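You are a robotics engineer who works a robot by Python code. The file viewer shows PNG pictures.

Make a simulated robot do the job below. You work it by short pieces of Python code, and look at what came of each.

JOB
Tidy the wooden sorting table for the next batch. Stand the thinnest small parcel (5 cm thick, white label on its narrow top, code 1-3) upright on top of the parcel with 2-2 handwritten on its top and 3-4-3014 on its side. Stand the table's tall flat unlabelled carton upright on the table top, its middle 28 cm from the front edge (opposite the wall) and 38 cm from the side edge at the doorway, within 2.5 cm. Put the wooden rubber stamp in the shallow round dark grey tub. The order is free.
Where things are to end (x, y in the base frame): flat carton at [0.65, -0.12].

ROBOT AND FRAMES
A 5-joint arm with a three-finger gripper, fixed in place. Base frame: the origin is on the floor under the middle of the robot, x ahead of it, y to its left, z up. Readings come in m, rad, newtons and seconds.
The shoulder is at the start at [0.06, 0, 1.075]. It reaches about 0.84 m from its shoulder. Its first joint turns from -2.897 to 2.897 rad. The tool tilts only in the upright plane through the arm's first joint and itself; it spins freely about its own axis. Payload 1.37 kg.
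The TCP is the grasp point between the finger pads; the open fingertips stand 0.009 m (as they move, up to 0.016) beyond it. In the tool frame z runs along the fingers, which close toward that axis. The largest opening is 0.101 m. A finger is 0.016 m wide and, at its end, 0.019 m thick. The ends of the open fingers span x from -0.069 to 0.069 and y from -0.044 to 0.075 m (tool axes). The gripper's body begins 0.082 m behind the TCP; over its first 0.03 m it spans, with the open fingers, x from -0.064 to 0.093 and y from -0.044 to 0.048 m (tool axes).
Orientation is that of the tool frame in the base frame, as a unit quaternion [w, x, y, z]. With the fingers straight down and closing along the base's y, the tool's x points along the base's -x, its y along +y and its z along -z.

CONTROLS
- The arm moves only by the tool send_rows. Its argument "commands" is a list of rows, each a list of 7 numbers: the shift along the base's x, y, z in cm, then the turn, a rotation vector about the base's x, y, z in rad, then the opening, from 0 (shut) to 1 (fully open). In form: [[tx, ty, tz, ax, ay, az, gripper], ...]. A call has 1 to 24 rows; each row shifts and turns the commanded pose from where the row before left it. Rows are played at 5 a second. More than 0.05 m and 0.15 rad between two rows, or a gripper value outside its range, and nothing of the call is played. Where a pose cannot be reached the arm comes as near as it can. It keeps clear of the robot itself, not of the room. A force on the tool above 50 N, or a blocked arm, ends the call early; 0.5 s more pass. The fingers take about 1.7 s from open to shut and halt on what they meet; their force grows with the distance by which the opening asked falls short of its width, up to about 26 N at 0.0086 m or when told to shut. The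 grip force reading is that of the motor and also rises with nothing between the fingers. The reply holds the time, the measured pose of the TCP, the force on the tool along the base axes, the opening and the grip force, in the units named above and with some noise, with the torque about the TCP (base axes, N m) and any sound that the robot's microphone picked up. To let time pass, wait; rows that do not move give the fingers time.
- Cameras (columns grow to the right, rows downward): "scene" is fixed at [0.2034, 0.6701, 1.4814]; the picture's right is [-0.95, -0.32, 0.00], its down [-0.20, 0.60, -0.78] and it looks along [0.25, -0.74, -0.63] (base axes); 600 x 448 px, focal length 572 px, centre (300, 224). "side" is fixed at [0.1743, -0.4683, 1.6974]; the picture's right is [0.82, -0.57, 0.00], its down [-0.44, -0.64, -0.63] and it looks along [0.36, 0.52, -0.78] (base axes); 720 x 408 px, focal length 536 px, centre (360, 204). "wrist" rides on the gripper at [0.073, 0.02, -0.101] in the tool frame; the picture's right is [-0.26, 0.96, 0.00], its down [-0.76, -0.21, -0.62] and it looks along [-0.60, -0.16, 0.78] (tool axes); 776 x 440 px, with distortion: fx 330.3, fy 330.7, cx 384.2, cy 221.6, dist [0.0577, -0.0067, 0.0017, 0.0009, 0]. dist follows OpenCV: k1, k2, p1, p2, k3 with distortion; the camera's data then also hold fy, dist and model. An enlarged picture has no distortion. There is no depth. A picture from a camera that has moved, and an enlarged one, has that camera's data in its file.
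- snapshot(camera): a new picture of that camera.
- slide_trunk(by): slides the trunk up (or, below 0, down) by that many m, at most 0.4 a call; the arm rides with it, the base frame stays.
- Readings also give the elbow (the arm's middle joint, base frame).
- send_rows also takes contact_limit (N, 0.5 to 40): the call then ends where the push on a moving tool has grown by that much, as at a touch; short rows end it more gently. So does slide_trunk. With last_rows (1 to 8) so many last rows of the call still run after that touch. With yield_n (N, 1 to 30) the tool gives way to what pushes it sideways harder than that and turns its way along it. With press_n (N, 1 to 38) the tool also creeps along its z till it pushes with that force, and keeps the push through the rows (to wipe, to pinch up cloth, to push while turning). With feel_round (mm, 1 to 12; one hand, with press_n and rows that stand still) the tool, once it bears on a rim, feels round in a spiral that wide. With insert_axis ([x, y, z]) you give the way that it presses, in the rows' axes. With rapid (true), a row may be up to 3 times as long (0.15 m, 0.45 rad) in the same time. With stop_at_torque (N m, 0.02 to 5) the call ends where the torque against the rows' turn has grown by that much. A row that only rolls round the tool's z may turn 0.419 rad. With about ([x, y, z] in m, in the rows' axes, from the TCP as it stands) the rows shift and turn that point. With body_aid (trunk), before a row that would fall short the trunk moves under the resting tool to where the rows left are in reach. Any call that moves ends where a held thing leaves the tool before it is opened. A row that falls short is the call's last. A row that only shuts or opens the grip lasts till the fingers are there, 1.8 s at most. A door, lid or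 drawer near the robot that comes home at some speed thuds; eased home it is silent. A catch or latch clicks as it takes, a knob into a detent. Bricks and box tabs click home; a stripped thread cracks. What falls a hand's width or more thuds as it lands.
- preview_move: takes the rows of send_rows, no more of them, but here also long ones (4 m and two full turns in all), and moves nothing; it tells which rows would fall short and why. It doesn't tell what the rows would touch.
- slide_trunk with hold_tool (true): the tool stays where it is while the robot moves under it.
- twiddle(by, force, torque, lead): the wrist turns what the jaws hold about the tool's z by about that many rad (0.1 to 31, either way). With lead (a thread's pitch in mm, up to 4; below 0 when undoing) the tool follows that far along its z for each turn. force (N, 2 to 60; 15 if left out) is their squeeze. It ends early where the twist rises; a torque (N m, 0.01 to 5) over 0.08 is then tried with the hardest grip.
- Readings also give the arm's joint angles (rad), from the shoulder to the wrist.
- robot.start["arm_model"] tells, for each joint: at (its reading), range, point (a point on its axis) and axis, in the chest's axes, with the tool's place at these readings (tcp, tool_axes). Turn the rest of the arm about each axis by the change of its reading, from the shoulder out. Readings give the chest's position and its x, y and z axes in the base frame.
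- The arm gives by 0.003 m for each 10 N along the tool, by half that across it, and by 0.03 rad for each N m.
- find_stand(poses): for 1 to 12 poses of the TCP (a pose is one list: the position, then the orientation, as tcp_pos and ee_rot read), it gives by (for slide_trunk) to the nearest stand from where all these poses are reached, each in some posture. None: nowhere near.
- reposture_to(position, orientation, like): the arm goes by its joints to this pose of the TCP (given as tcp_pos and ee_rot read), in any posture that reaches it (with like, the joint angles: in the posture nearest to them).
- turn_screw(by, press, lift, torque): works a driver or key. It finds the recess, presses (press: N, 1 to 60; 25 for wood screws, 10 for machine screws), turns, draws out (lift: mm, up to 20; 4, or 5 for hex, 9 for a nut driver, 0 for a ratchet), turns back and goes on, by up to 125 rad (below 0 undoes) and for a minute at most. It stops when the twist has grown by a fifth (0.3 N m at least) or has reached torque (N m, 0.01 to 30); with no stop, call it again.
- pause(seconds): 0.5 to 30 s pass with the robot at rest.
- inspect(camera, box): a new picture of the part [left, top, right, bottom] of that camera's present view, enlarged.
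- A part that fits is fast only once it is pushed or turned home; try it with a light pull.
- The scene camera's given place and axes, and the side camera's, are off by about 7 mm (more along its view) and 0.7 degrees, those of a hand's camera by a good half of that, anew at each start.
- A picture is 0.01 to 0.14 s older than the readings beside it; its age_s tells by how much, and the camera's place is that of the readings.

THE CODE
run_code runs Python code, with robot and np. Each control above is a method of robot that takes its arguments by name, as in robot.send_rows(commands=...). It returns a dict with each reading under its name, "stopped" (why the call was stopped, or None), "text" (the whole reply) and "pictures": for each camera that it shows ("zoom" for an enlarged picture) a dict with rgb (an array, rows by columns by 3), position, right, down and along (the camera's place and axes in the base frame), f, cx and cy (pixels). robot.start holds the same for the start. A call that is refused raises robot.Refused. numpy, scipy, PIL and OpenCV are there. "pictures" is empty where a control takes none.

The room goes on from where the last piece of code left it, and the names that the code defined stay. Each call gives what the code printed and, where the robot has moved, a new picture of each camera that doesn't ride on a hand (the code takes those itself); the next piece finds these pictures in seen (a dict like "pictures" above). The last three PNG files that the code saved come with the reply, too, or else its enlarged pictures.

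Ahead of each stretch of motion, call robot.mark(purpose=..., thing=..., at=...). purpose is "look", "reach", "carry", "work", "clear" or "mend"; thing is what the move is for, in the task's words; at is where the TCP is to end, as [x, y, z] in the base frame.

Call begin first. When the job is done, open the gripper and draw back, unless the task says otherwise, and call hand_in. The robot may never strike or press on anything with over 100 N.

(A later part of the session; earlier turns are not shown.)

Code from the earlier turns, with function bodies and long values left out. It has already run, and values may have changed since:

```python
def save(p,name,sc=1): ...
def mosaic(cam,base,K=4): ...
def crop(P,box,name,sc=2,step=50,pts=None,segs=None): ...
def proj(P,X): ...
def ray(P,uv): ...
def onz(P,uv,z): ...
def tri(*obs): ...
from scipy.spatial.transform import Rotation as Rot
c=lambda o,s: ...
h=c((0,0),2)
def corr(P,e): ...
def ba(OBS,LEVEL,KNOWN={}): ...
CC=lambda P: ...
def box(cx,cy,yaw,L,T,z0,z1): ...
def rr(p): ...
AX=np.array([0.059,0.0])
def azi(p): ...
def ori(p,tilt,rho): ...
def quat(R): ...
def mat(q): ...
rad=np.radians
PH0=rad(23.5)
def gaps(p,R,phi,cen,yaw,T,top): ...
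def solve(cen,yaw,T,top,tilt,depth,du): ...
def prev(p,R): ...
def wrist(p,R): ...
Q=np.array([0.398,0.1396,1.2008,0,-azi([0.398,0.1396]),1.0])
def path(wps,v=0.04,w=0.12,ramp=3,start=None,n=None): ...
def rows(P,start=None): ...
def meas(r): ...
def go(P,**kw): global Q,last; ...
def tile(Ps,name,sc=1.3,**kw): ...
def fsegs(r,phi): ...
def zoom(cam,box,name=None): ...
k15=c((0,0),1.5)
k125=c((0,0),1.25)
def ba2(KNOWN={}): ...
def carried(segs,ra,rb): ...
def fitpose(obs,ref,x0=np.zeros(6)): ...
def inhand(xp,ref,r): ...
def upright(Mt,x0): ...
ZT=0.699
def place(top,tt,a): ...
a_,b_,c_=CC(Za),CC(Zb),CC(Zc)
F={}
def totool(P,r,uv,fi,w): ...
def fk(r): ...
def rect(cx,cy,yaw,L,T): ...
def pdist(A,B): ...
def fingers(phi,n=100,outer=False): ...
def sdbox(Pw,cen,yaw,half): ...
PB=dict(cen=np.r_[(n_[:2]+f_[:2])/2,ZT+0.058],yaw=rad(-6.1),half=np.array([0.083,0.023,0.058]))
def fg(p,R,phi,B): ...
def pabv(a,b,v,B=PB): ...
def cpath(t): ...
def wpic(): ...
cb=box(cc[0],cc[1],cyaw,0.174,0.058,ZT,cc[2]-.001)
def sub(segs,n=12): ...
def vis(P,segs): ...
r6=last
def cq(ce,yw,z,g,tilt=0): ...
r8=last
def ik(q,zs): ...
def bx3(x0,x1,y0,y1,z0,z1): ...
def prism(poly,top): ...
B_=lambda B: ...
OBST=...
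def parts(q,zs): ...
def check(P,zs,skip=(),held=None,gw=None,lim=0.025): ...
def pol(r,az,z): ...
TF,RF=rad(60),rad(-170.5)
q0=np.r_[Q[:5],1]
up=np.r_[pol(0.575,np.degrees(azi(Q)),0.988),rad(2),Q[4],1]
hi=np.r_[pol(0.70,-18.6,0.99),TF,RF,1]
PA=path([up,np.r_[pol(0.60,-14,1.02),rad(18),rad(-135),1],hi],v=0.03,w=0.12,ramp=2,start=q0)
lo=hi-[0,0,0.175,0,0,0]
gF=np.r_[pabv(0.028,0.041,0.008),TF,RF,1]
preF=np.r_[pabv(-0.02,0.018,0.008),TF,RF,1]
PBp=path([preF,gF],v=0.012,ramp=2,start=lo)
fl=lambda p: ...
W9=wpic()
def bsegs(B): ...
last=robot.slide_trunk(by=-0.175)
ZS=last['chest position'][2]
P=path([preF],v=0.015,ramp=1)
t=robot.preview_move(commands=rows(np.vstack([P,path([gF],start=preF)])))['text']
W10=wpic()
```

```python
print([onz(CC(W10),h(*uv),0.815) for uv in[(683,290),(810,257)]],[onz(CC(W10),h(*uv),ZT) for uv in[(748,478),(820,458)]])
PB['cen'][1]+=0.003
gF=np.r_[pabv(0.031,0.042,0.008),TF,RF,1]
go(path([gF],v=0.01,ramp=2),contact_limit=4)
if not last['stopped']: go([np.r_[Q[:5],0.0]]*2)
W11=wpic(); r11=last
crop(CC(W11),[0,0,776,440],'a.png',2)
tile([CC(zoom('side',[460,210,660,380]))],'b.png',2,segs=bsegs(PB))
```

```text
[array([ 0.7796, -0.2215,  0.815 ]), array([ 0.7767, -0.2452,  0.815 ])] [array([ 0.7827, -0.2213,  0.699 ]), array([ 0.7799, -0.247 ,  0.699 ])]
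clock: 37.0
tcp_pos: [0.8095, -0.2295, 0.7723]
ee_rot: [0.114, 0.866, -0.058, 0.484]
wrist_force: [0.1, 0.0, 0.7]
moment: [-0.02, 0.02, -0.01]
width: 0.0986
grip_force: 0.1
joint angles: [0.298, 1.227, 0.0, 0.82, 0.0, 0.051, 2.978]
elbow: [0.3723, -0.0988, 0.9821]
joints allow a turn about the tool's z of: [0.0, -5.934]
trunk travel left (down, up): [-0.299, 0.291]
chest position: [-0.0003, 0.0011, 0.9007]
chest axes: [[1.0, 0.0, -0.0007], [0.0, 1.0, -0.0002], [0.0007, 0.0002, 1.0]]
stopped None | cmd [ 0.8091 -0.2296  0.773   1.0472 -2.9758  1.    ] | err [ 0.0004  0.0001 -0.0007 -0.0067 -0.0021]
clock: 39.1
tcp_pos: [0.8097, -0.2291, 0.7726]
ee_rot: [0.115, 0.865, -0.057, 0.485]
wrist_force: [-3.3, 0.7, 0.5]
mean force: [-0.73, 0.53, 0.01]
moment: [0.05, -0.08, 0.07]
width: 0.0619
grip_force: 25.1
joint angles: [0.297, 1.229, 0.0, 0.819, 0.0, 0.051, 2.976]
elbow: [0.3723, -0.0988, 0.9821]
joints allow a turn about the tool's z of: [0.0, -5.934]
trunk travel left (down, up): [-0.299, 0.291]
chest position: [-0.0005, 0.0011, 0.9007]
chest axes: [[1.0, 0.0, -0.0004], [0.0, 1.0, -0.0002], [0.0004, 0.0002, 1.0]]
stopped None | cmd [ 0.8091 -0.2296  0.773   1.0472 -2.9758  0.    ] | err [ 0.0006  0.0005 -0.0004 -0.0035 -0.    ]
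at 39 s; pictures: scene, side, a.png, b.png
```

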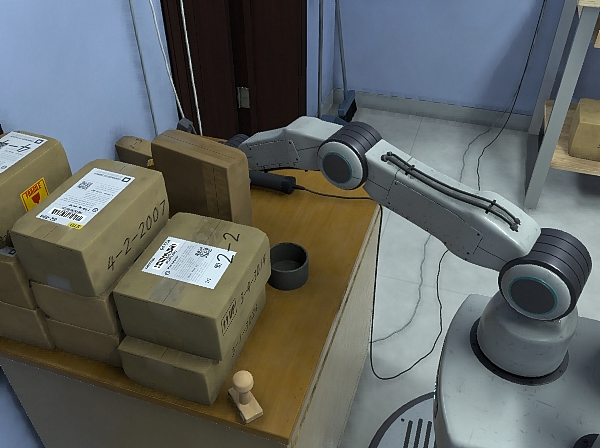

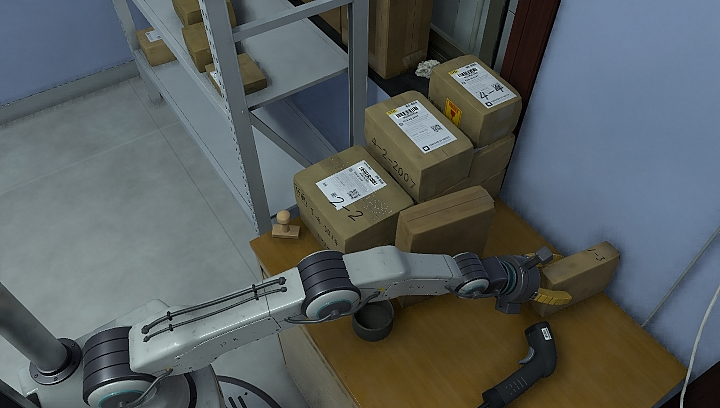

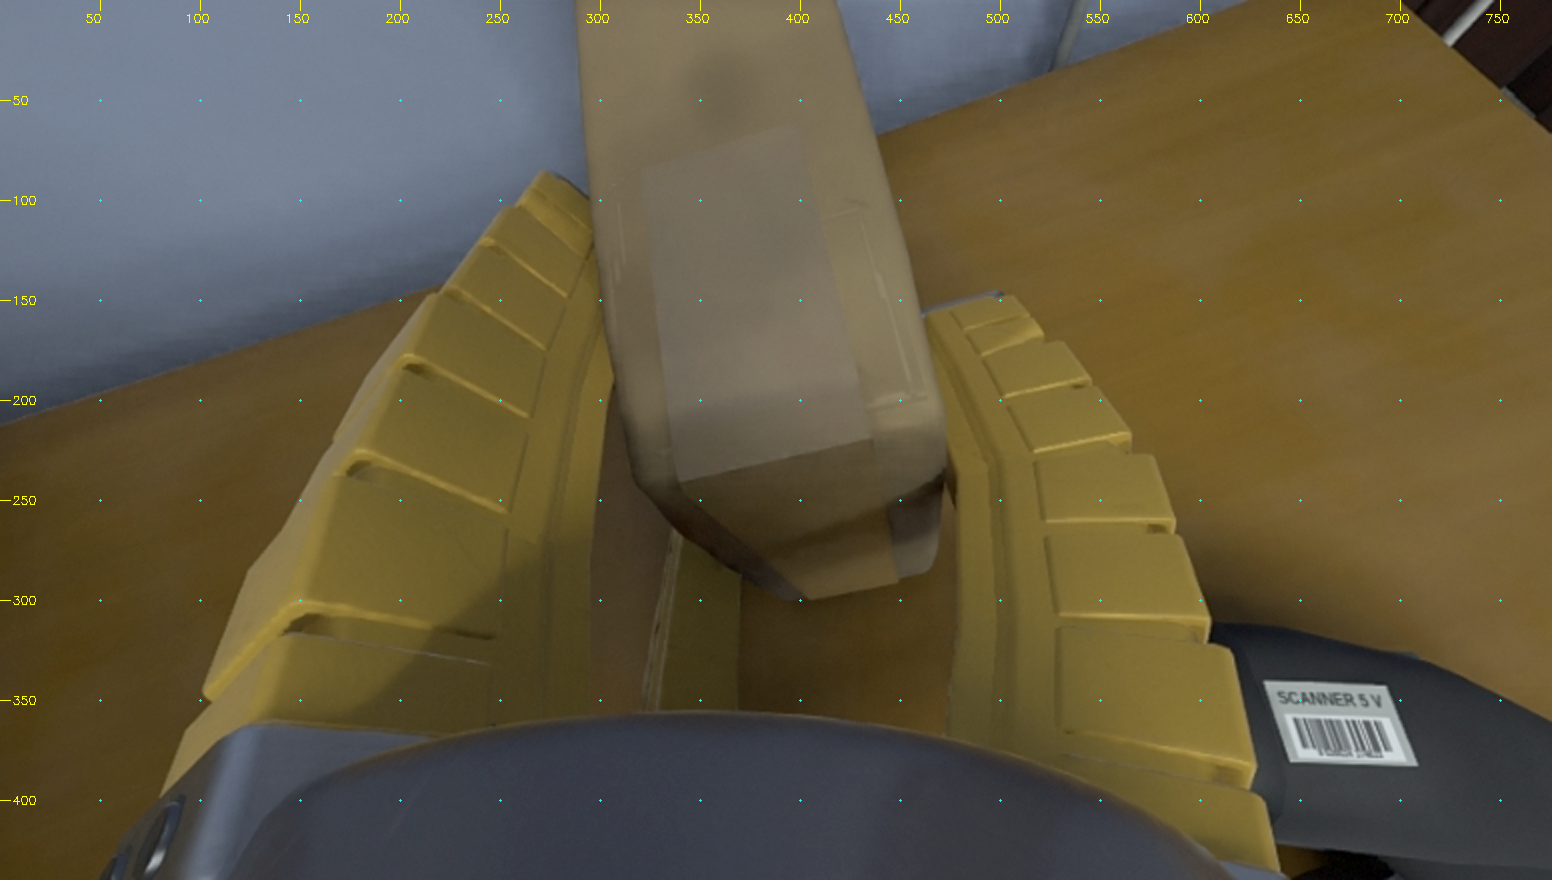

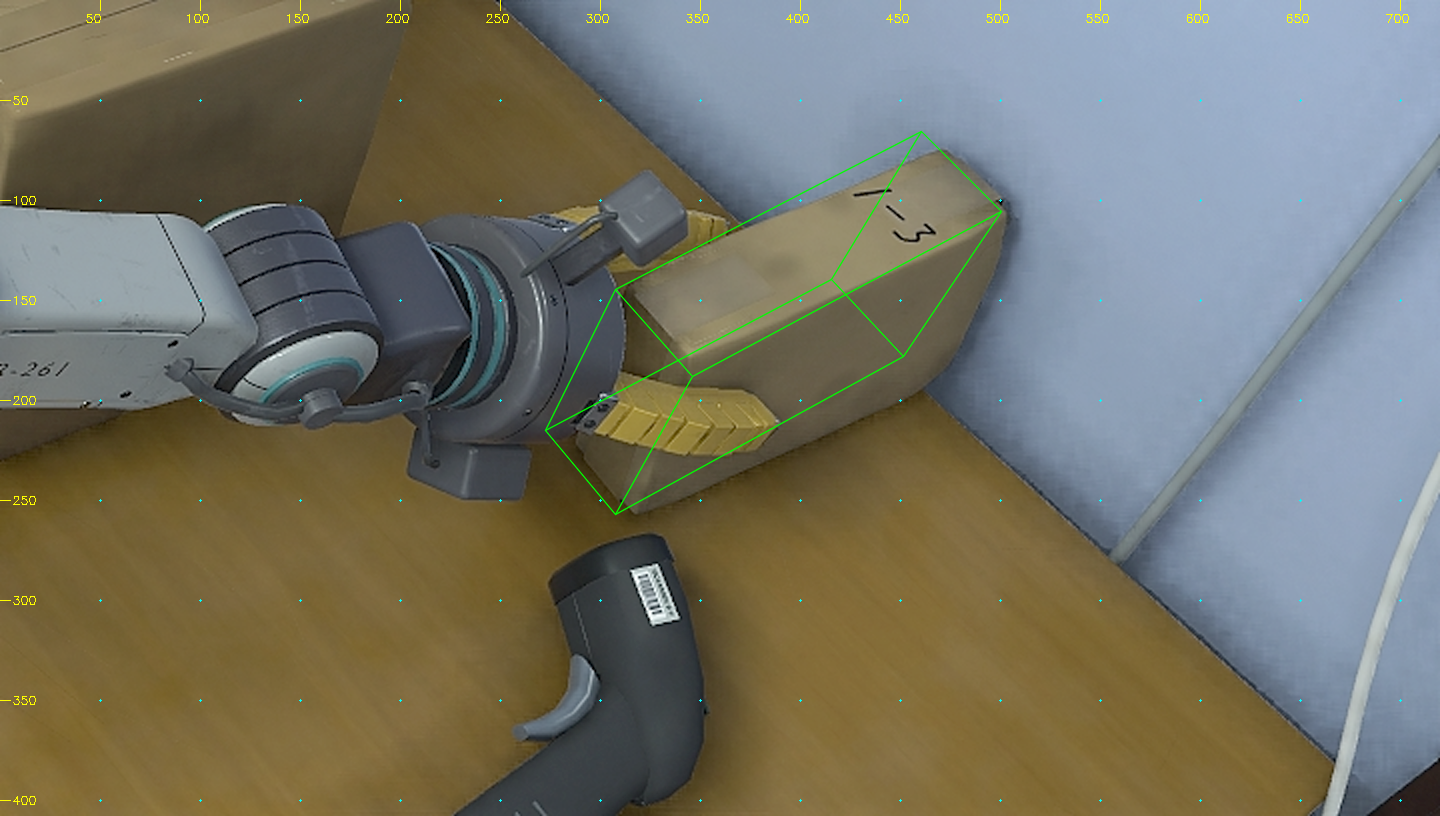

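```python
Zt=CC(zoom('side',[460,210,660,380]))
nl=np.array([-np.sin(azi(Q)),np.cos(azi(Q))])
for uv,z in[((635,513),ZT),((930,387),ZT),((660,535),0.745),((552,585),0.72),((600,545),0.72)]:
    Y=onz(Zt,h(*uv),z); print(Y,(Y[:2]-AX)@nl)
robot.mark(purpose='mend',thing='thinnest small parcel (1-3)',at=fl(pol(0.5,-23,0.773)))
P=path([np.r_[pol(0.70,-16.8,0.779),TF,RF,0]],v=0.015,ramp=2); check(P,ZS,skip=('par',),gw=0.62)
go(P)
W12=wpic(); r12=last
tile([W11,W12],'a.png',1.25)
Zt=zoom('side',[420,220,620,390]); tile([Zt],'b.png',2)
```

```text
[ 0.7827 -0.2616  0.699 ] -0.03827495787499328
[ 0.9372 -0.2923  0.699 ] -0.022369465753183798
[ 0.7559 -0.2839  0.745 ] -0.06749450119082792
[ 0.7174 -0.2697  0.72  ] -0.065123566650408
[ 0.747  -0.2681  0.72  ] -0.05495293673325891
  n 8 joints [ 0.9485  0.8583 -0.316   0.4966] [1.2125 1.4619 0.0236 0.5764]
  near {('f2', 'table'): (0.02, 0), ('f0', 'scan'): (0.0113, 4), ('body', 'cart'): (0.0209, 7)}
clock: 41.3
tcp_pos: [0.7292, -0.2037, 0.78]
ee_rot: [0.115, 0.865, -0.056, 0.486]
wrist_force: [0.0, -0.4, -3.3]
moment: [0.06, 0.12, 0.04]
width: 0.0616
grip_force: 24.5
joint angles: [0.297, 0.946, 0.0, 1.464, 0.0, -0.312, 2.974]
elbow: [0.3396, -0.0865, 1.0694]
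joints allow a turn about the tool's z of: [0.0, -5.934]
trunk travel left (down, up): [-0.299, 0.291]
chest position: [-0.0003, 0.001, 0.9007]
chest axes: [[1.0, 0.0, -0.0007], [0.0, 1.0, -0.0001], [0.0007, 0.0001, 1.0]]
stopped None | cmd [ 0.7291 -0.2023  0.779   1.0472 -2.9758  0.    ] | err [ 0.0001 -0.0014  0.001  -0.0018  0.0009]
at 41 s; pictures: scene, side, a.png, b.png
```

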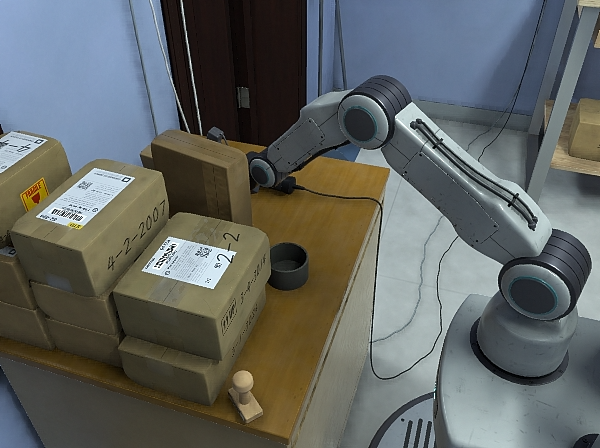

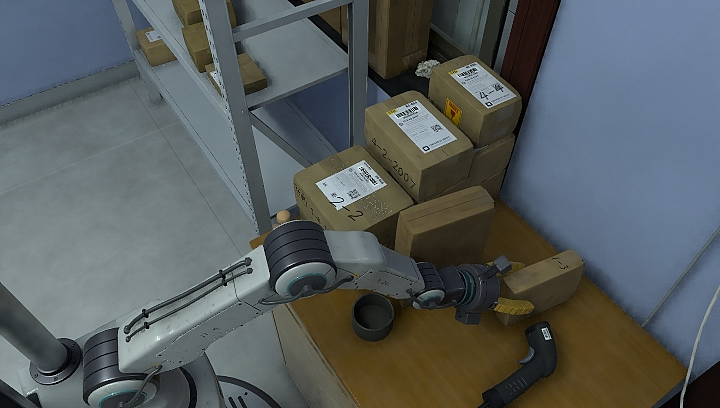

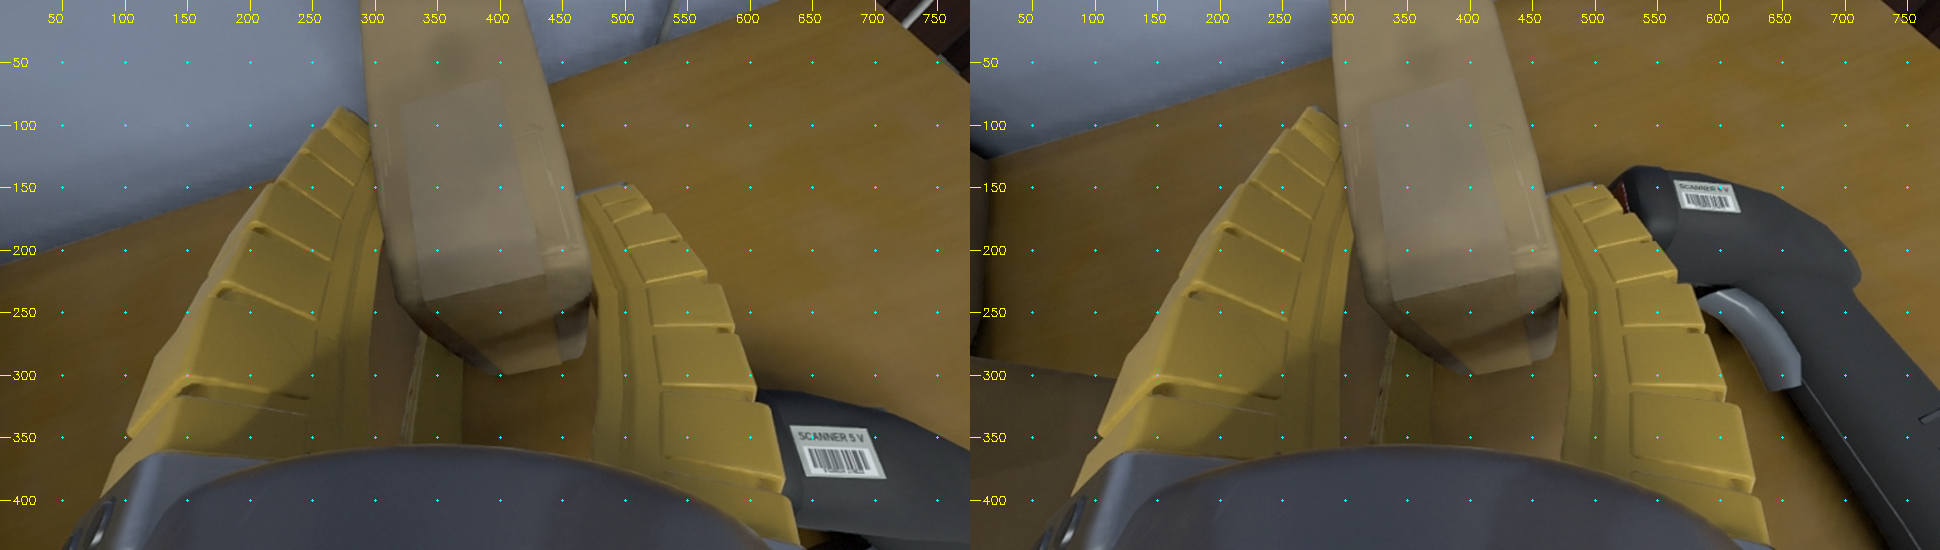

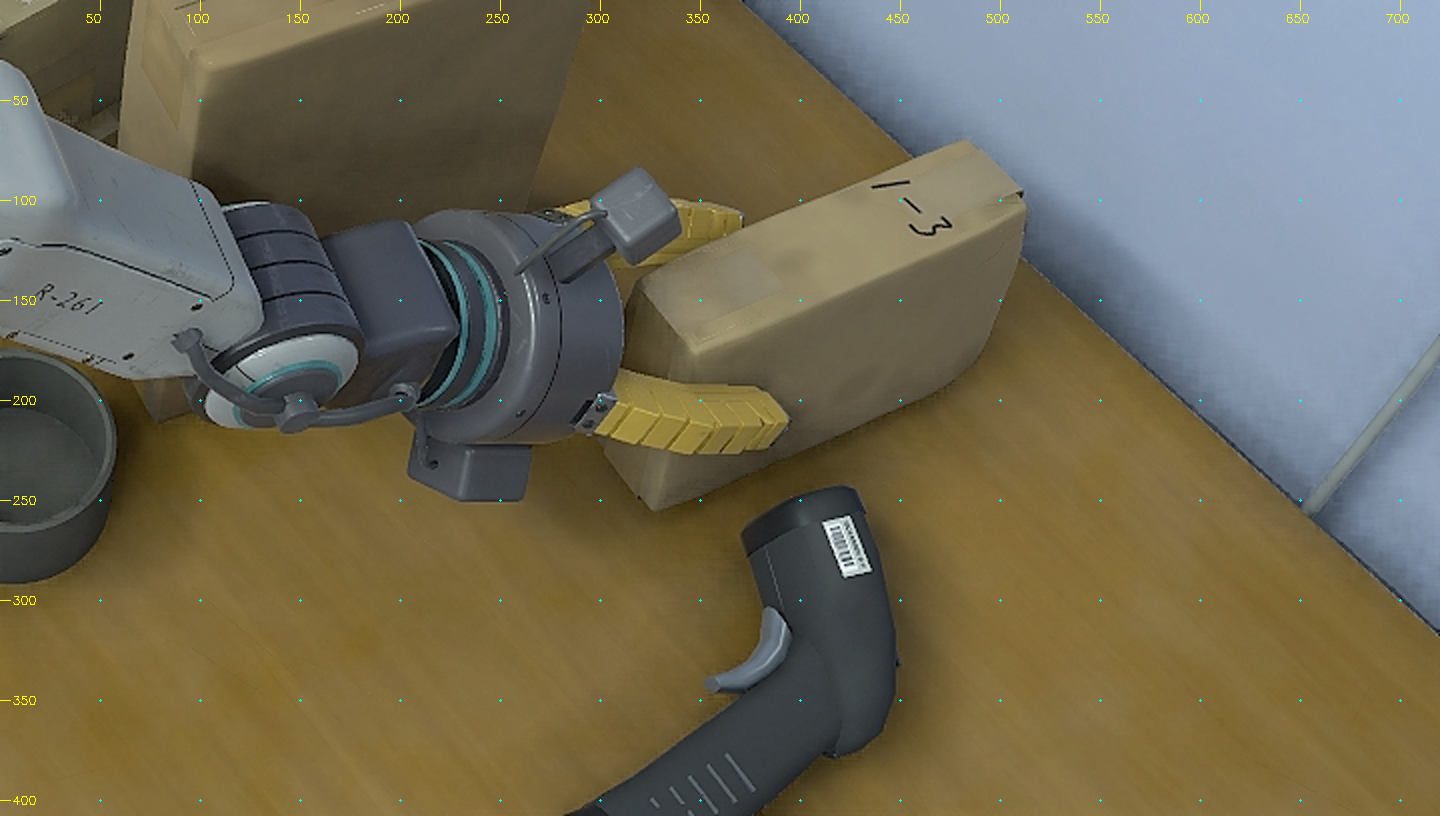

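```python
w10=CC(W10)
ob=[(W12,onz(w10,h(683,290),0.815),k125(424,302)),(W12,onz(w10,h(810,257),0.815),k125(546,272)),(W12,onz(w10,h(748,478),0.70),k125(508,375)),(W12,onz(w10,h(820,458),0.70),k125(563,363))]
for uv0,uv in[((336,294),(648,287)),((388,354),(690,333)),((745,80),(977,147)),((802,137),(1022,192)),((657,128),(908,181)),((611,139),(872,190))]:
    ob.append((Zt,onz(b_,k15(*uv0),0.815),h(*uv)))
ob.append((Zt,onz(b_,k15(314,555),0.70),h(657,512)))
xq=fitpose(ob,PB['cen'],np.array([-.08,.02,.005,0,0,0])); M=Rot.from_rotvec(xq[3:]).as_matrix(); print(xq,'lean',np.degrees(np.arccos(M[2,2])),M[:,2])
tt,Mt=inhand(xq,PB['cen'],r12); a=upright(Mt,[TF,RF]); print(tt,np.degrees(a))
sg=[(M@(A-PB['cen'])+PB['cen']+xq[:3],M@(B-PB['cen'])+PB['cen']+xq[:3]) for A,B in bsegs(PB)]
tile([CC(Zt)],'b.png',2,segs=sg)
```

```text
rms mm 0.885069693793368
[-0.0781  0.0191  0.0092 -0.1173  0.0408 -0.0516] lean 7.112922384062048 [0.0437 0.1158 0.9923]
[0.0154 0.0067 0.0556] [  60.6043 -178.5453]
at 41 s; pictures: b.png
```

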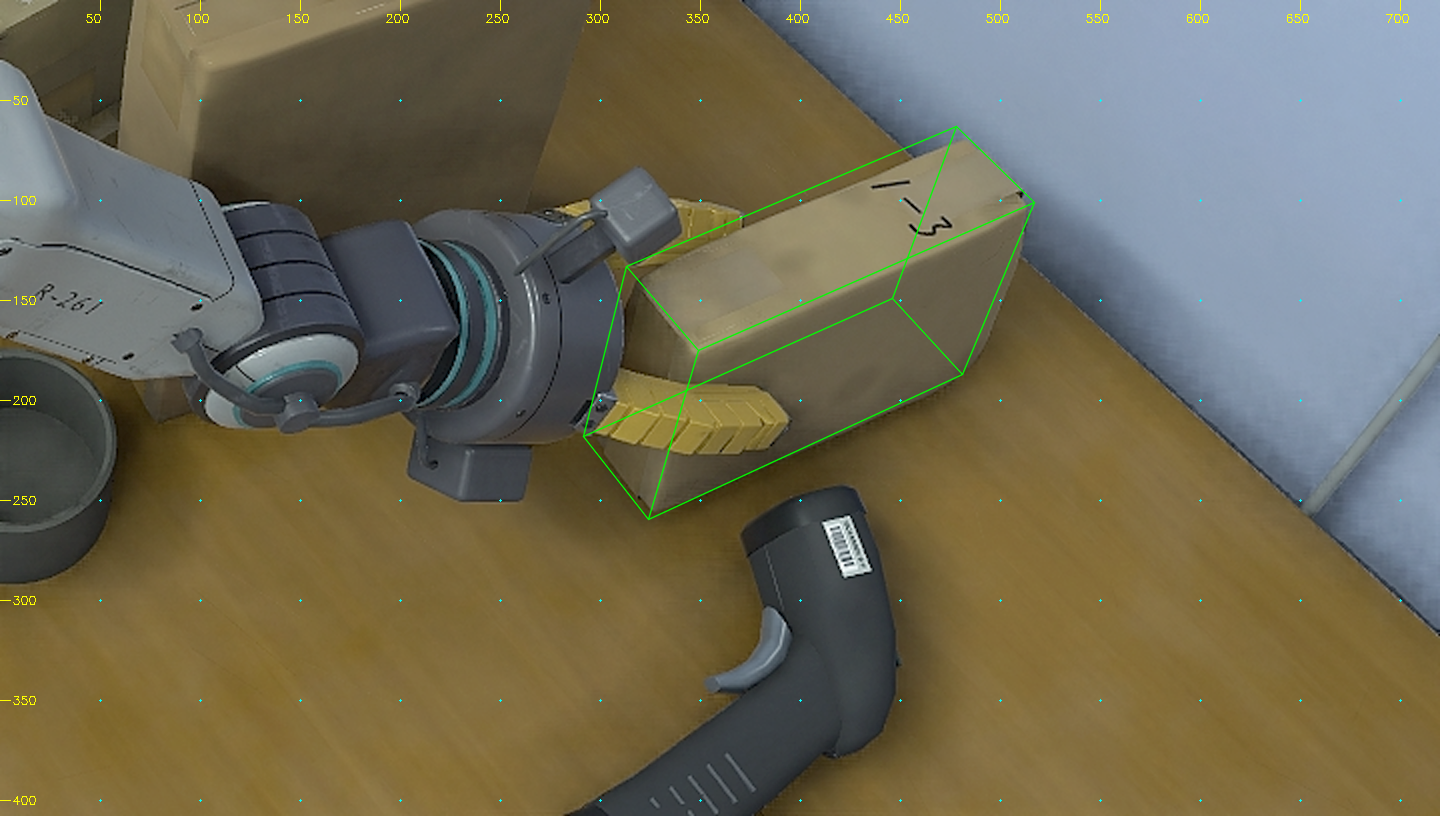

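```python
R12=mat(r12['ee_rot']); held=np.array([R12.T@(A-r12['tcp_pos']) for A,B in sub(sg,6)]+[R12.T@(B-r12['tcp_pos']) for A,B in sg])
T2,R2=rad(60.6),rad(-171.3)
pe=pol(0.505,-22.5,0); zt=ZT-(held@ori(pe,T2,R2).T)[:,2].min(); print(zt)
P=path([np.r_[pol(0.60,-17.8,0.781),T2,R2,0],np.r_[pol(0.54,-20,0.781),T2,R2,0],np.r_[pol(0.505,-22.5,0.779),T2,R2,0]],v=0.025,ramp=2)
check(P,ZS,skip=('par',),gw=0.62,held=held)
t=robot.preview_move(commands=rows(P))['text']; print(t); assert 'every row' in t
go(P); assert not last['stopped']
go(path([np.r_[Q[:2],0.7705,Q[3:]]],v=0.004,ramp=1),contact_limit=4)
W13=wpic(); r13=last
tile([W12,W13],'a.png',1.25)
tile([CC(zoom('scene',[200,110,380,270])),CC(zoom('side',[360,260,560,408]))],'b.png',1.5,segs=carried(sg,r12,r13))
```

```text
0.7732293803857666
  n 11 joints [ 0.6411  1.5069 -0.9214  0.3004] [ 0.9303  2.3642 -0.3441  0.4888]
  near {('f0', 'scan'): (0.0152, 0), ('body', 'cart'): (0.0198, 2), ('held', 'table'): (0.0045, 0), ('held', 'scan'): (0.0135, 6)}
every row is in reach
clock: 44.3
tcp_pos: [0.5251, -0.1939, 0.7799]
ee_rot: [0.137, 0.858, -0.104, 0.484]
wrist_force: [0.1, 0.4, -3.0]
moment: [0.09, 0.15, 0.01]
width: 0.0616
grip_force: 24.1
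joint angles: [0.396, 0.635, 0.0, 2.368, 0.0, -0.918, 2.986]
elbow: [0.2708, -0.0895, 1.1527]
joints allow a turn about the tool's z of: [0.0, -5.934]
trunk travel left (down, up): [-0.299, 0.291]
chest position: [-0.0008, 0.0011, 0.9007]
chest axes: [[1.0, 0.0, -0.0001], [0.0, 1.0, -0.0002], [0.0001, 0.0002, 1.0]]
stopped None | cmd [ 0.5256 -0.1933  0.779   1.0577 -2.9897  0.    ] | err [-0.0005 -0.0006  0.0009 -0.0035  0.0023]
clock: 45.8
tcp_pos: [0.5253, -0.1929, 0.7726]
ee_rot: [0.136, 0.859, -0.103, 0.483]
wrist_force: [-0.2, 0.0, -2.3]
moment: [0.06, 0.15, 0.0]
width: 0.0616
grip_force: 23.8
joint angles: [0.393, 0.656, 0.0, 2.367, 0.0, -0.934, 2.988]
elbow: [0.2763, -0.09, 1.1463]
joints allow a turn about the tool's z of: [0.0, -5.934]
trunk travel left (down, up): [-0.3, 0.29]
chest position: [-0.0008, 0.0011, 0.9006]
chest axes: [[1.0, 0.0, -0.0001], [0.0, 1.0, -0.0002], [0.0001, 0.0002, 1.0]]
stopped in row 4: the force on the tool changed by as much as was asked; the commanded pose now lies on the row's line, as far along as the tool got
stopped stopped in row 4: the force on the tool changed by as much as was asked; the commanded pose now lies on the row's line, as far along as the tool got | cmd [ 0.5253 -0.1929  0.7726  1.0512 -2.9872  0.    ] | err [0. 0. 0. 0. 0.]
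at 46 s; pictures: scene, side, a.png, b.png
```

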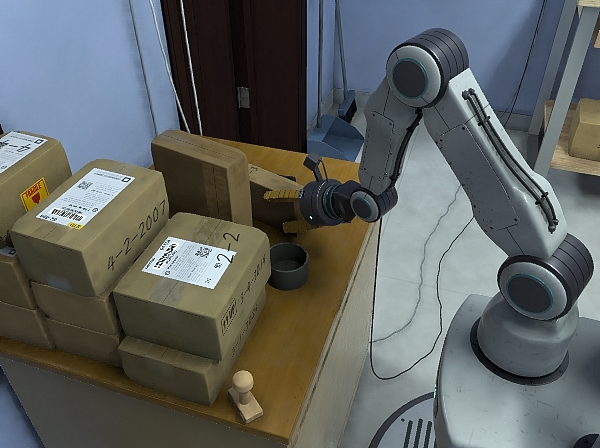

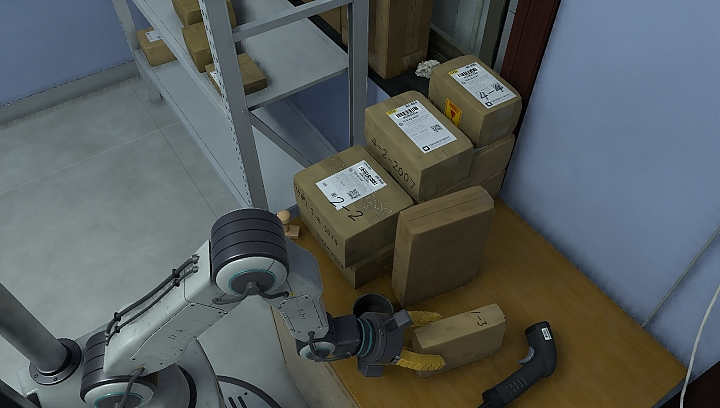

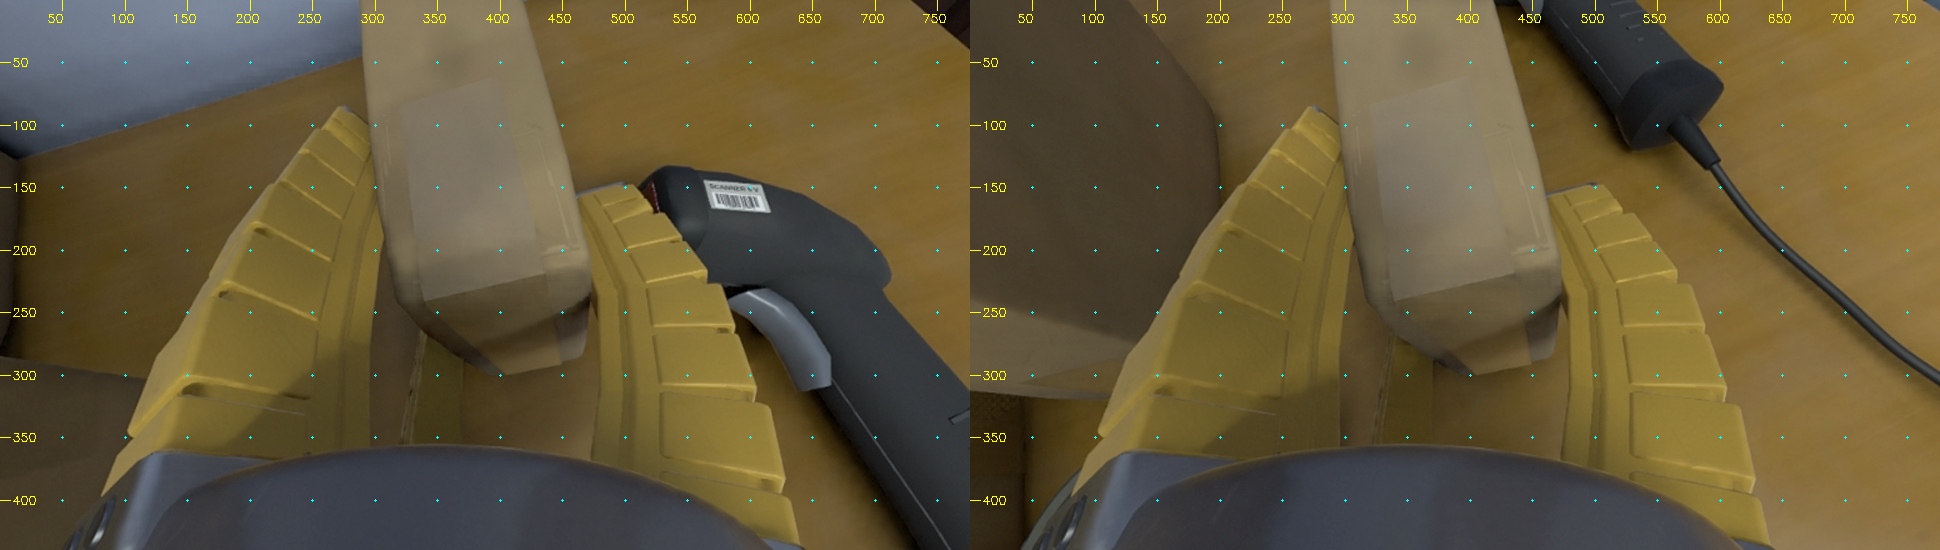

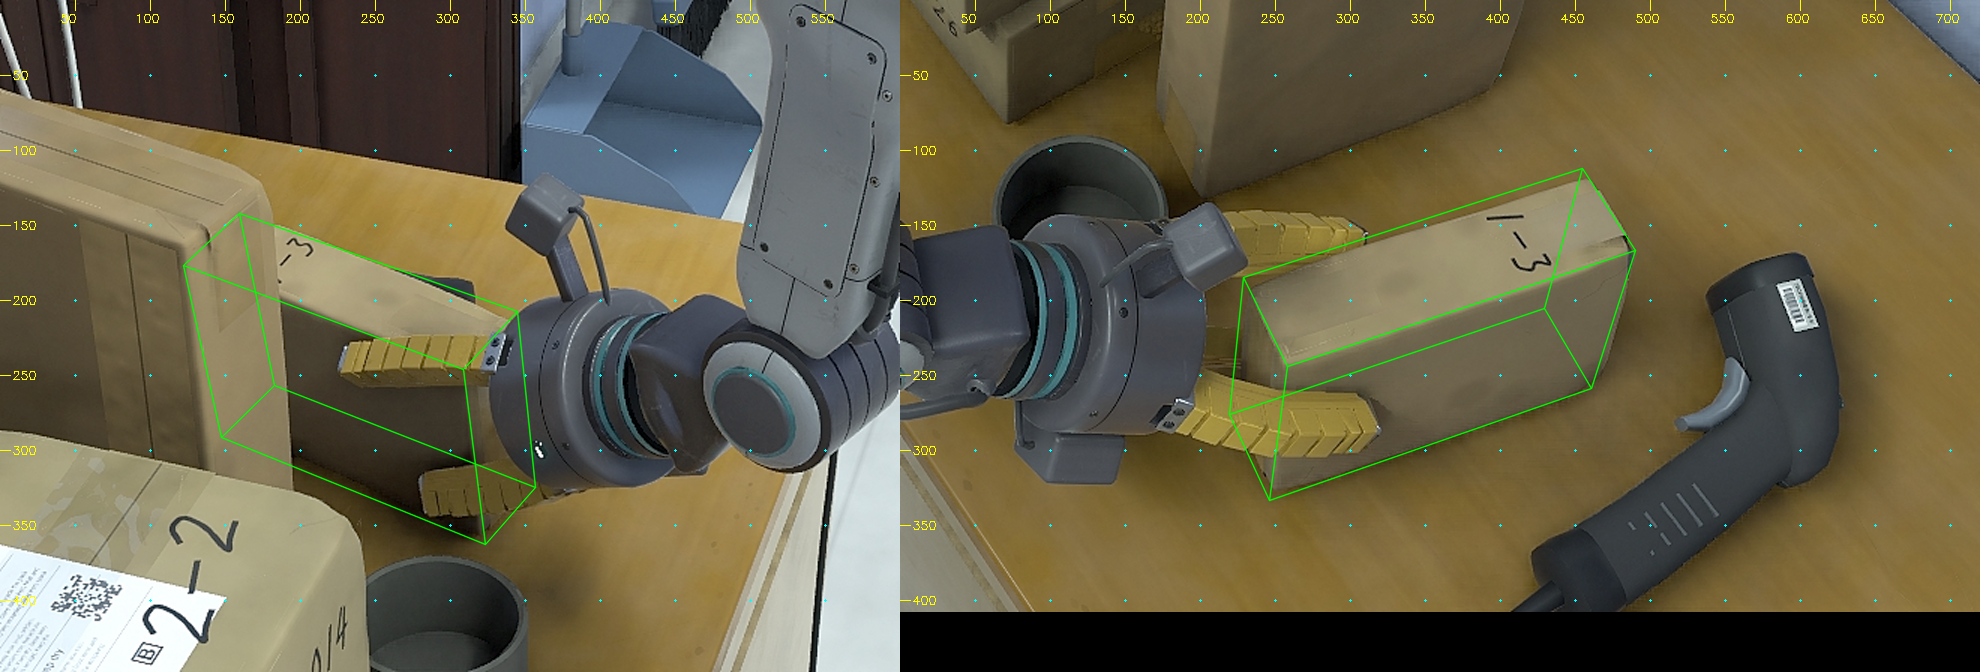

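```python
go([np.r_[Q[:5],1.0]]*2)
W14=wpic(); r14=last
crop(CC(W14),[0,0,776,440],'a.png',2)
Za2,Zb2=zoom('scene',[220,140,340,240]),zoom('side',[390,285,540,390])
tile([Za2,Zb2],'b.png',1.5)
```

```text
clock: 47.1
tcp_pos: [0.5236, -0.1926, 0.7738]
ee_rot: [0.138, 0.858, -0.104, 0.483]
wrist_force: [1.0, -0.2, -0.7]
mean force: [-0.11, 0.09, -0.66]
moment: [0.0, 0.01, 0.0]
width: 0.0989
grip_force: 0.1
joint angles: [0.396, 0.656, 0.0, 2.368, 0.0, -0.935, 2.986]
elbow: [0.2763, -0.09, 1.1463]
joints allow a turn about the tool's z of: [0.0, -5.934]
trunk travel left (down, up): [-0.3, 0.29]
chest position: [-0.001, 0.0011, 0.9007]
chest axes: [[1.0, 0.0, 0.0001], [0.0, 1.0, -0.0003], [-0.0001, 0.0003, 1.0]]
stopped None | cmd [ 0.5253 -0.1929  0.7726  1.0512 -2.9872  1.    ] | err [-0.0017  0.0003  0.0012  0.0018  0.0004]
at 47 s; pictures: scene, side, a.png, b.png
```

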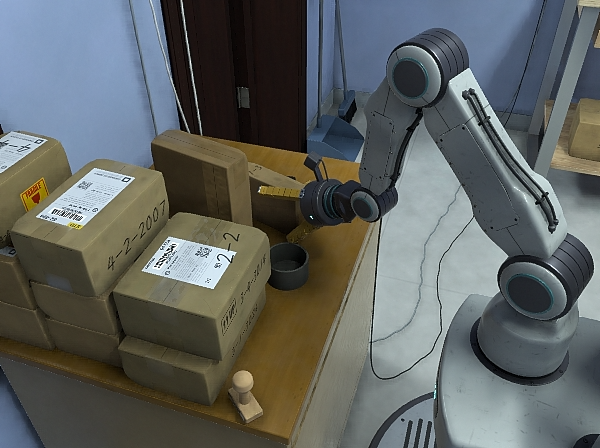

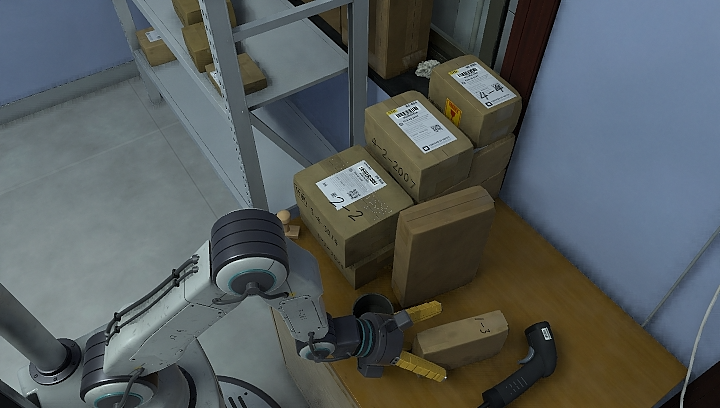

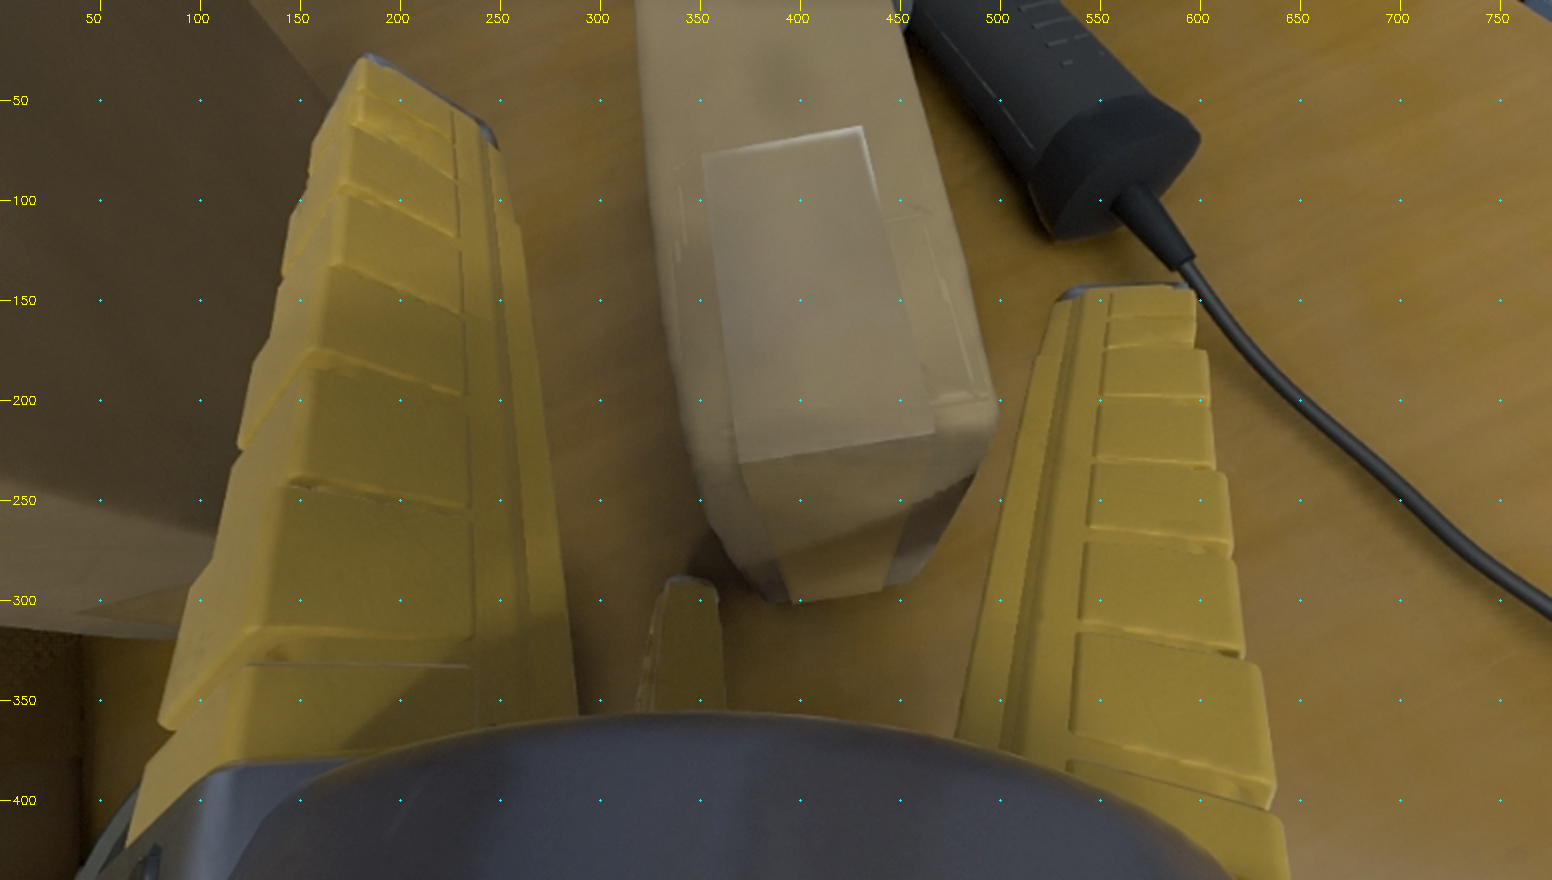

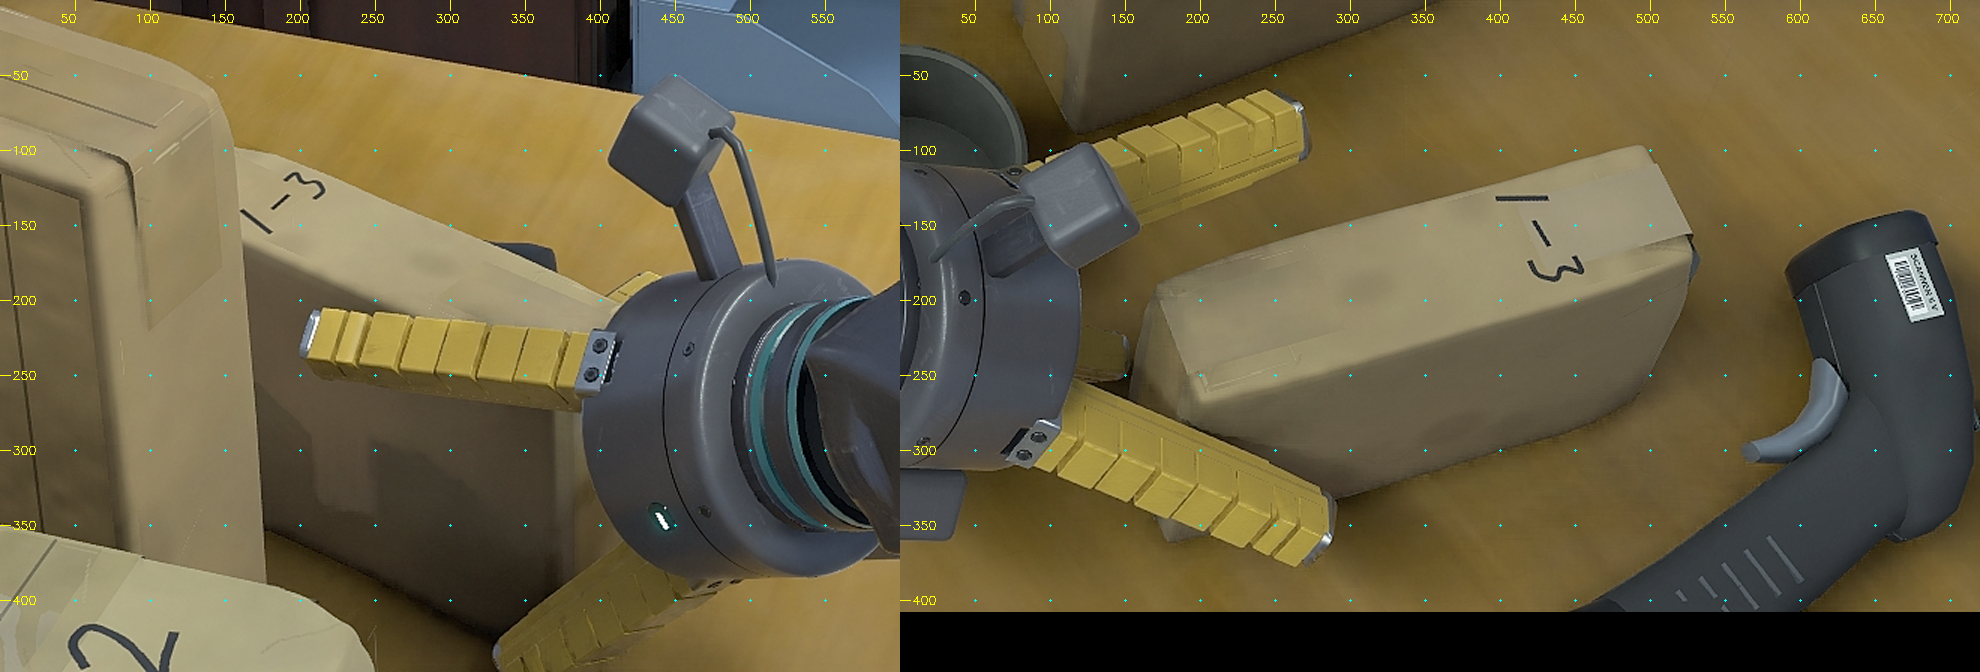

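```python
zb=CC(Zb2); w14=CC(W14)
print(tri((zb,k15(259,294)),(w14,h(740,463))),tri((zb,k15(297,378)),(w14,h(933,432))))
n2=np.mean([onz(zb,k15(*uv),0.815) for uv in[(259,294),(297,378)]],0); f2=np.mean([onz(zb,k15(*uv),0.815) for uv in[(757,163),(793,233)]],0)
n2w=np.mean([onz(w14,h(*uv),0.815) for uv in[(740,463),(933,432)]],0); m2w=np.mean([onz(w14,h(*uv),0.815) for uv in[(703,156),(862,127)]],0)
yw2=np.arctan2(*(f2-n2)[[1,0]]); print(n2,f2,n2w,m2w,np.degrees(yw2),np.degrees(np.arctan2(*(m2w-n2w)[[1,0]])))
PB2=dict(cen=np.r_[((n2+f2)/2+(n2w-n2)*0.7)[:2],ZT+0.058],yaw=yw2,half=np.array([0.083,0.023,0.058])); OBST['par']=B_(PB2); print(PB2)
# vertical grip, finger 1 alone on the +v side
def vg(depth,v):
    p=pabv(0.083,depth,v,PB2); return np.r_[p,0,PB2['yaw']-rad(120)-azi(p),1]
for dp in(0.026,0.03,0.033,0.036):
    best=max((fg(vg(dp,v)[:3],ori(vg(dp,v)[:3],0,vg(dp,v)[4]),PH0,PB2)[:,0].min(),v) for v in np.arange(-0.015,-0.005,0.0005)); print(dp,best)
gV=vg(0.033,-0.0105); preV=vg(-0.025,-0.0105); print(gV,np.degrees(gV[4]))
a1=np.r_[pabv(0.0,0.005,0.003,PB2),rad(52),rad(-171),1]
a2=np.r_[pabv(0.01,-0.055,-0.003,PB2),rad(30),rad(-163),1]
a3=np.r_[pabv(0.07,-0.05,-0.009,PB2),rad(6),rad(-125),1]
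P=path([a1,a2,a3,preV],v=0.025,w=0.13,ramp=2); check(P,ZS)
print([round(float(min(OBST['par'](v).min() for v in parts(q,ZS).values())),4) for q in P])
print(robot.preview_move(commands=rows(P))['text'])
check(path([gV],start=preV),ZS)
```

```text
(array([ 0.5001, -0.1867,  0.818 ]), [0.0003, 0.0003]) (array([ 0.4958, -0.2117,  0.8089]), [0.0002, 0.0002])
[ 0.4971 -0.1996  0.815 ] [ 0.6536 -0.251   0.815 ] [ 0.4979 -0.1982  0.815 ] [ 0.5457 -0.2141  0.815 ] -18.17082099735656 -18.361905585588943
{'cen': array([ 0.5759, -0.2243,  0.757 ]), 'yaw': np.float64(-0.31714065419439186), 'half': array([0.083, 0.023, 0.058])}
0.026 (np.float64(0.005282282616721955), np.float64(-0.013499999999999998))
0.03 (np.float64(0.003943677581145724), np.float64(-0.012999999999999998))
0.033 (np.float64(0.0029693631343765607), np.float64(-0.012999999999999998))
0.036 (np.float64(0.0021812872571714123), np.float64(-0.012499999999999997))
[ 0.5726 -0.2343  0.782   0.     -1.9836  1.    ] -113.64965040715265
  n 15 joints [ 0.312   0.6742 -0.8916  0.2929] [0.976  2.3937 1.4914 0.5908]
  near {('f0', 'par'): (0.0036, 0), ('f1', 'par'): (0.0134, 0), ('f2', 'table'): (0.0153, 0), ('f2', 'par'): (0.0046, 0)}
[0.0036, 0.012, 0.0238, 0.0267, 0.029, 0.0357, 0.0365, 0.0345, 0.0323, 0.0315, 0.0329, 0.0348, 0.031, 0.0225, 0.0189]
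every row is in reach
  n 4 joints [0.9739 0.7151 1.2908 0.5764] [0.9921 0.8587 1.4526 0.588 ]
  near {('f0', 'par'): (0.0014, 3), ('f1', 'par'): (0.0065, 3), ('f2', 'par'): (0.0014, 3), ('f0', 'scan'): (0.0231, 3)}
at 47 s; pictures: scene, side
```

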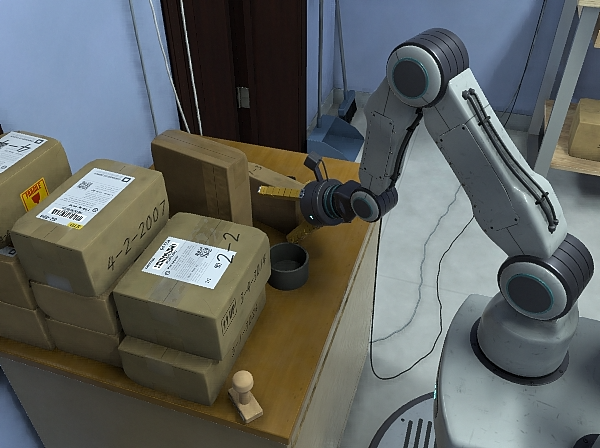

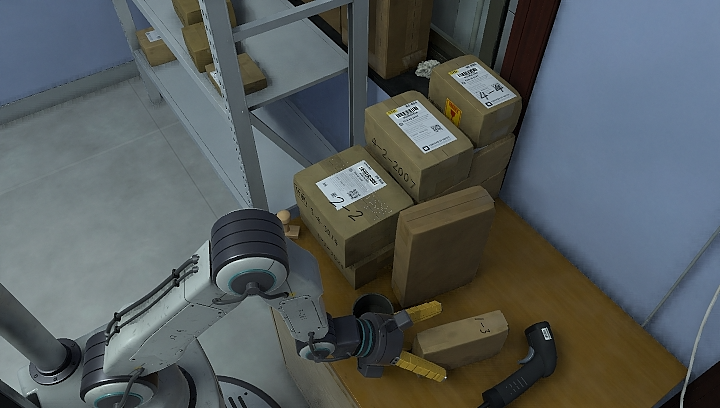

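```python
gV=vg(0.034,-0.0125); preV=vg(-0.025,-0.0125)
Rv=ori(gV[:3],0,gV[4]); held=np.array([Rv.T@(A-gV[:3]) for A,B in sub(bsegs(PB2),6)]+[Rv.T@(B-gV[:3]) for A,B in bsegs(PB2)])
RH=rad(-120); TH=rad(90); ctr=np.array([0.570,0.113,0.887+0.084])
pH=place(ctr,Rv.T@(PB2['cen']-gV[:3]),(TH,RH)); print(pH,np.degrees(azi(pH)),np.hypot(pH[0]-AX[0],pH[1]))
wC1=[np.r_[pol(0.56,-24.6,0.82),rad(8),rad(-115),0],np.r_[pol(0.545,-24.6,0.855),rad(50),rad(-119),0],np.r_[pol(0.53,-24.6,0.92),TH,RH,0]]
wC2=[np.r_[pol(0.51,-23,1.045),TH,RH,0],np.r_[pol(0.495,-12,1.08),TH,RH,0],np.r_[pol(0.495,4,1.075),TH,RH,0],np.r_[pH+[0,-0.003,0.045],TH,RH,0],np.r_[pH+[0,0,0.018],TH,RH,0]]
PC1=path(wC1,start=np.r_[gV[:5],0],v=0.025,w=0.11); PC2=path(wC2,start=wC1[-1],v=0.028)
check(PC1,ZS,skip=('par',),held=held,gw=0.65); check(PC2,ZS,skip=('par',),held=held,gw=0.65); check([np.r_[pH,TH,RH,1]],ZS,skip=('par',))
P=path([a1,a2,a3,preV],v=0.025,w=0.13,ramp=2)
print(robot.preview_move(commands=rows(np.vstack([P[2::3],gV,PC1[1::2],PC2[3::4],np.r_[pH,TH,RH,0]])))['text'])
robot.mark(purpose='mend',thing='thinnest small parcel (1-3)',at=fl(gV))
go(P)
W15=wpic(); r15=last
crop(CC(W15),[0,0,776,440],'a.png',2,segs=vis(W15,bsegs(PB2)))
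Za3,Zb3=zoom('scene',[210,110,350,240]),zoom('side',[390,270,550,400])
tile([CC(Za3),CC(Zb3)],'b.png',1.5,segs=bsegs(PB2))
```

```text
[0.5489 0.0961 0.971 ] 11.10080413497446 0.49919571066498336
  n 18 joints [ 0.4304  0.8953 -1.3618  0.2957] [0.966  2.3826 1.2626 0.5729]
  near {('held', 'table'): (0.0046, 0)}
  n 21 joints [ 0.0249  2.3005 -1.3405  0.2787] [ 0.5267  2.4489 -0.7648  0.3165]
  near {('held', 'p42'): (0.0218, 16), ('held', 'p22'): (0.018, 20)}
  n 1 joints [ 0.336   2.4689 -1.2341  0.2735] [ 0.336   2.4689 -1.2341  0.2735]
  near {('f2', 'p22'): (0.0129, 0)}
every row is in reach
clock: 50.6
tcp_pos: [0.5717, -0.2362, 0.8405]
ee_rot: [0.001, 0.934, 0.357, 0.001]
wrist_force: [1.3, -0.5, -0.3]
moment: [-0.01, 0.01, 0.02]
width: 0.0989
grip_force: 0.0
joint angles: [0.435, 0.967, 0.0, 0.693, 0.0, 1.482, 1.976]
elbow: [0.3298, -0.1273, 1.0628]
joints allow a turn about the tool's z of: [0.873, -4.887]
trunk travel left (down, up): [-0.3, 0.29]
chest position: [-0.0006, 0.0009, 0.9007]
chest axes: [[1.0, 0.0, -0.0003], [0.0, 1.0, 0.0], [0.0003, 0.0, 1.0]]
stopped None | cmd [ 0.572  -0.2362  0.84    0.     -1.98    1.    ] | err [-0.0003 -0.      0.0005  0.0028  0.0003]
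at 51 s; pictures: scene, side, a.png, b.png
```

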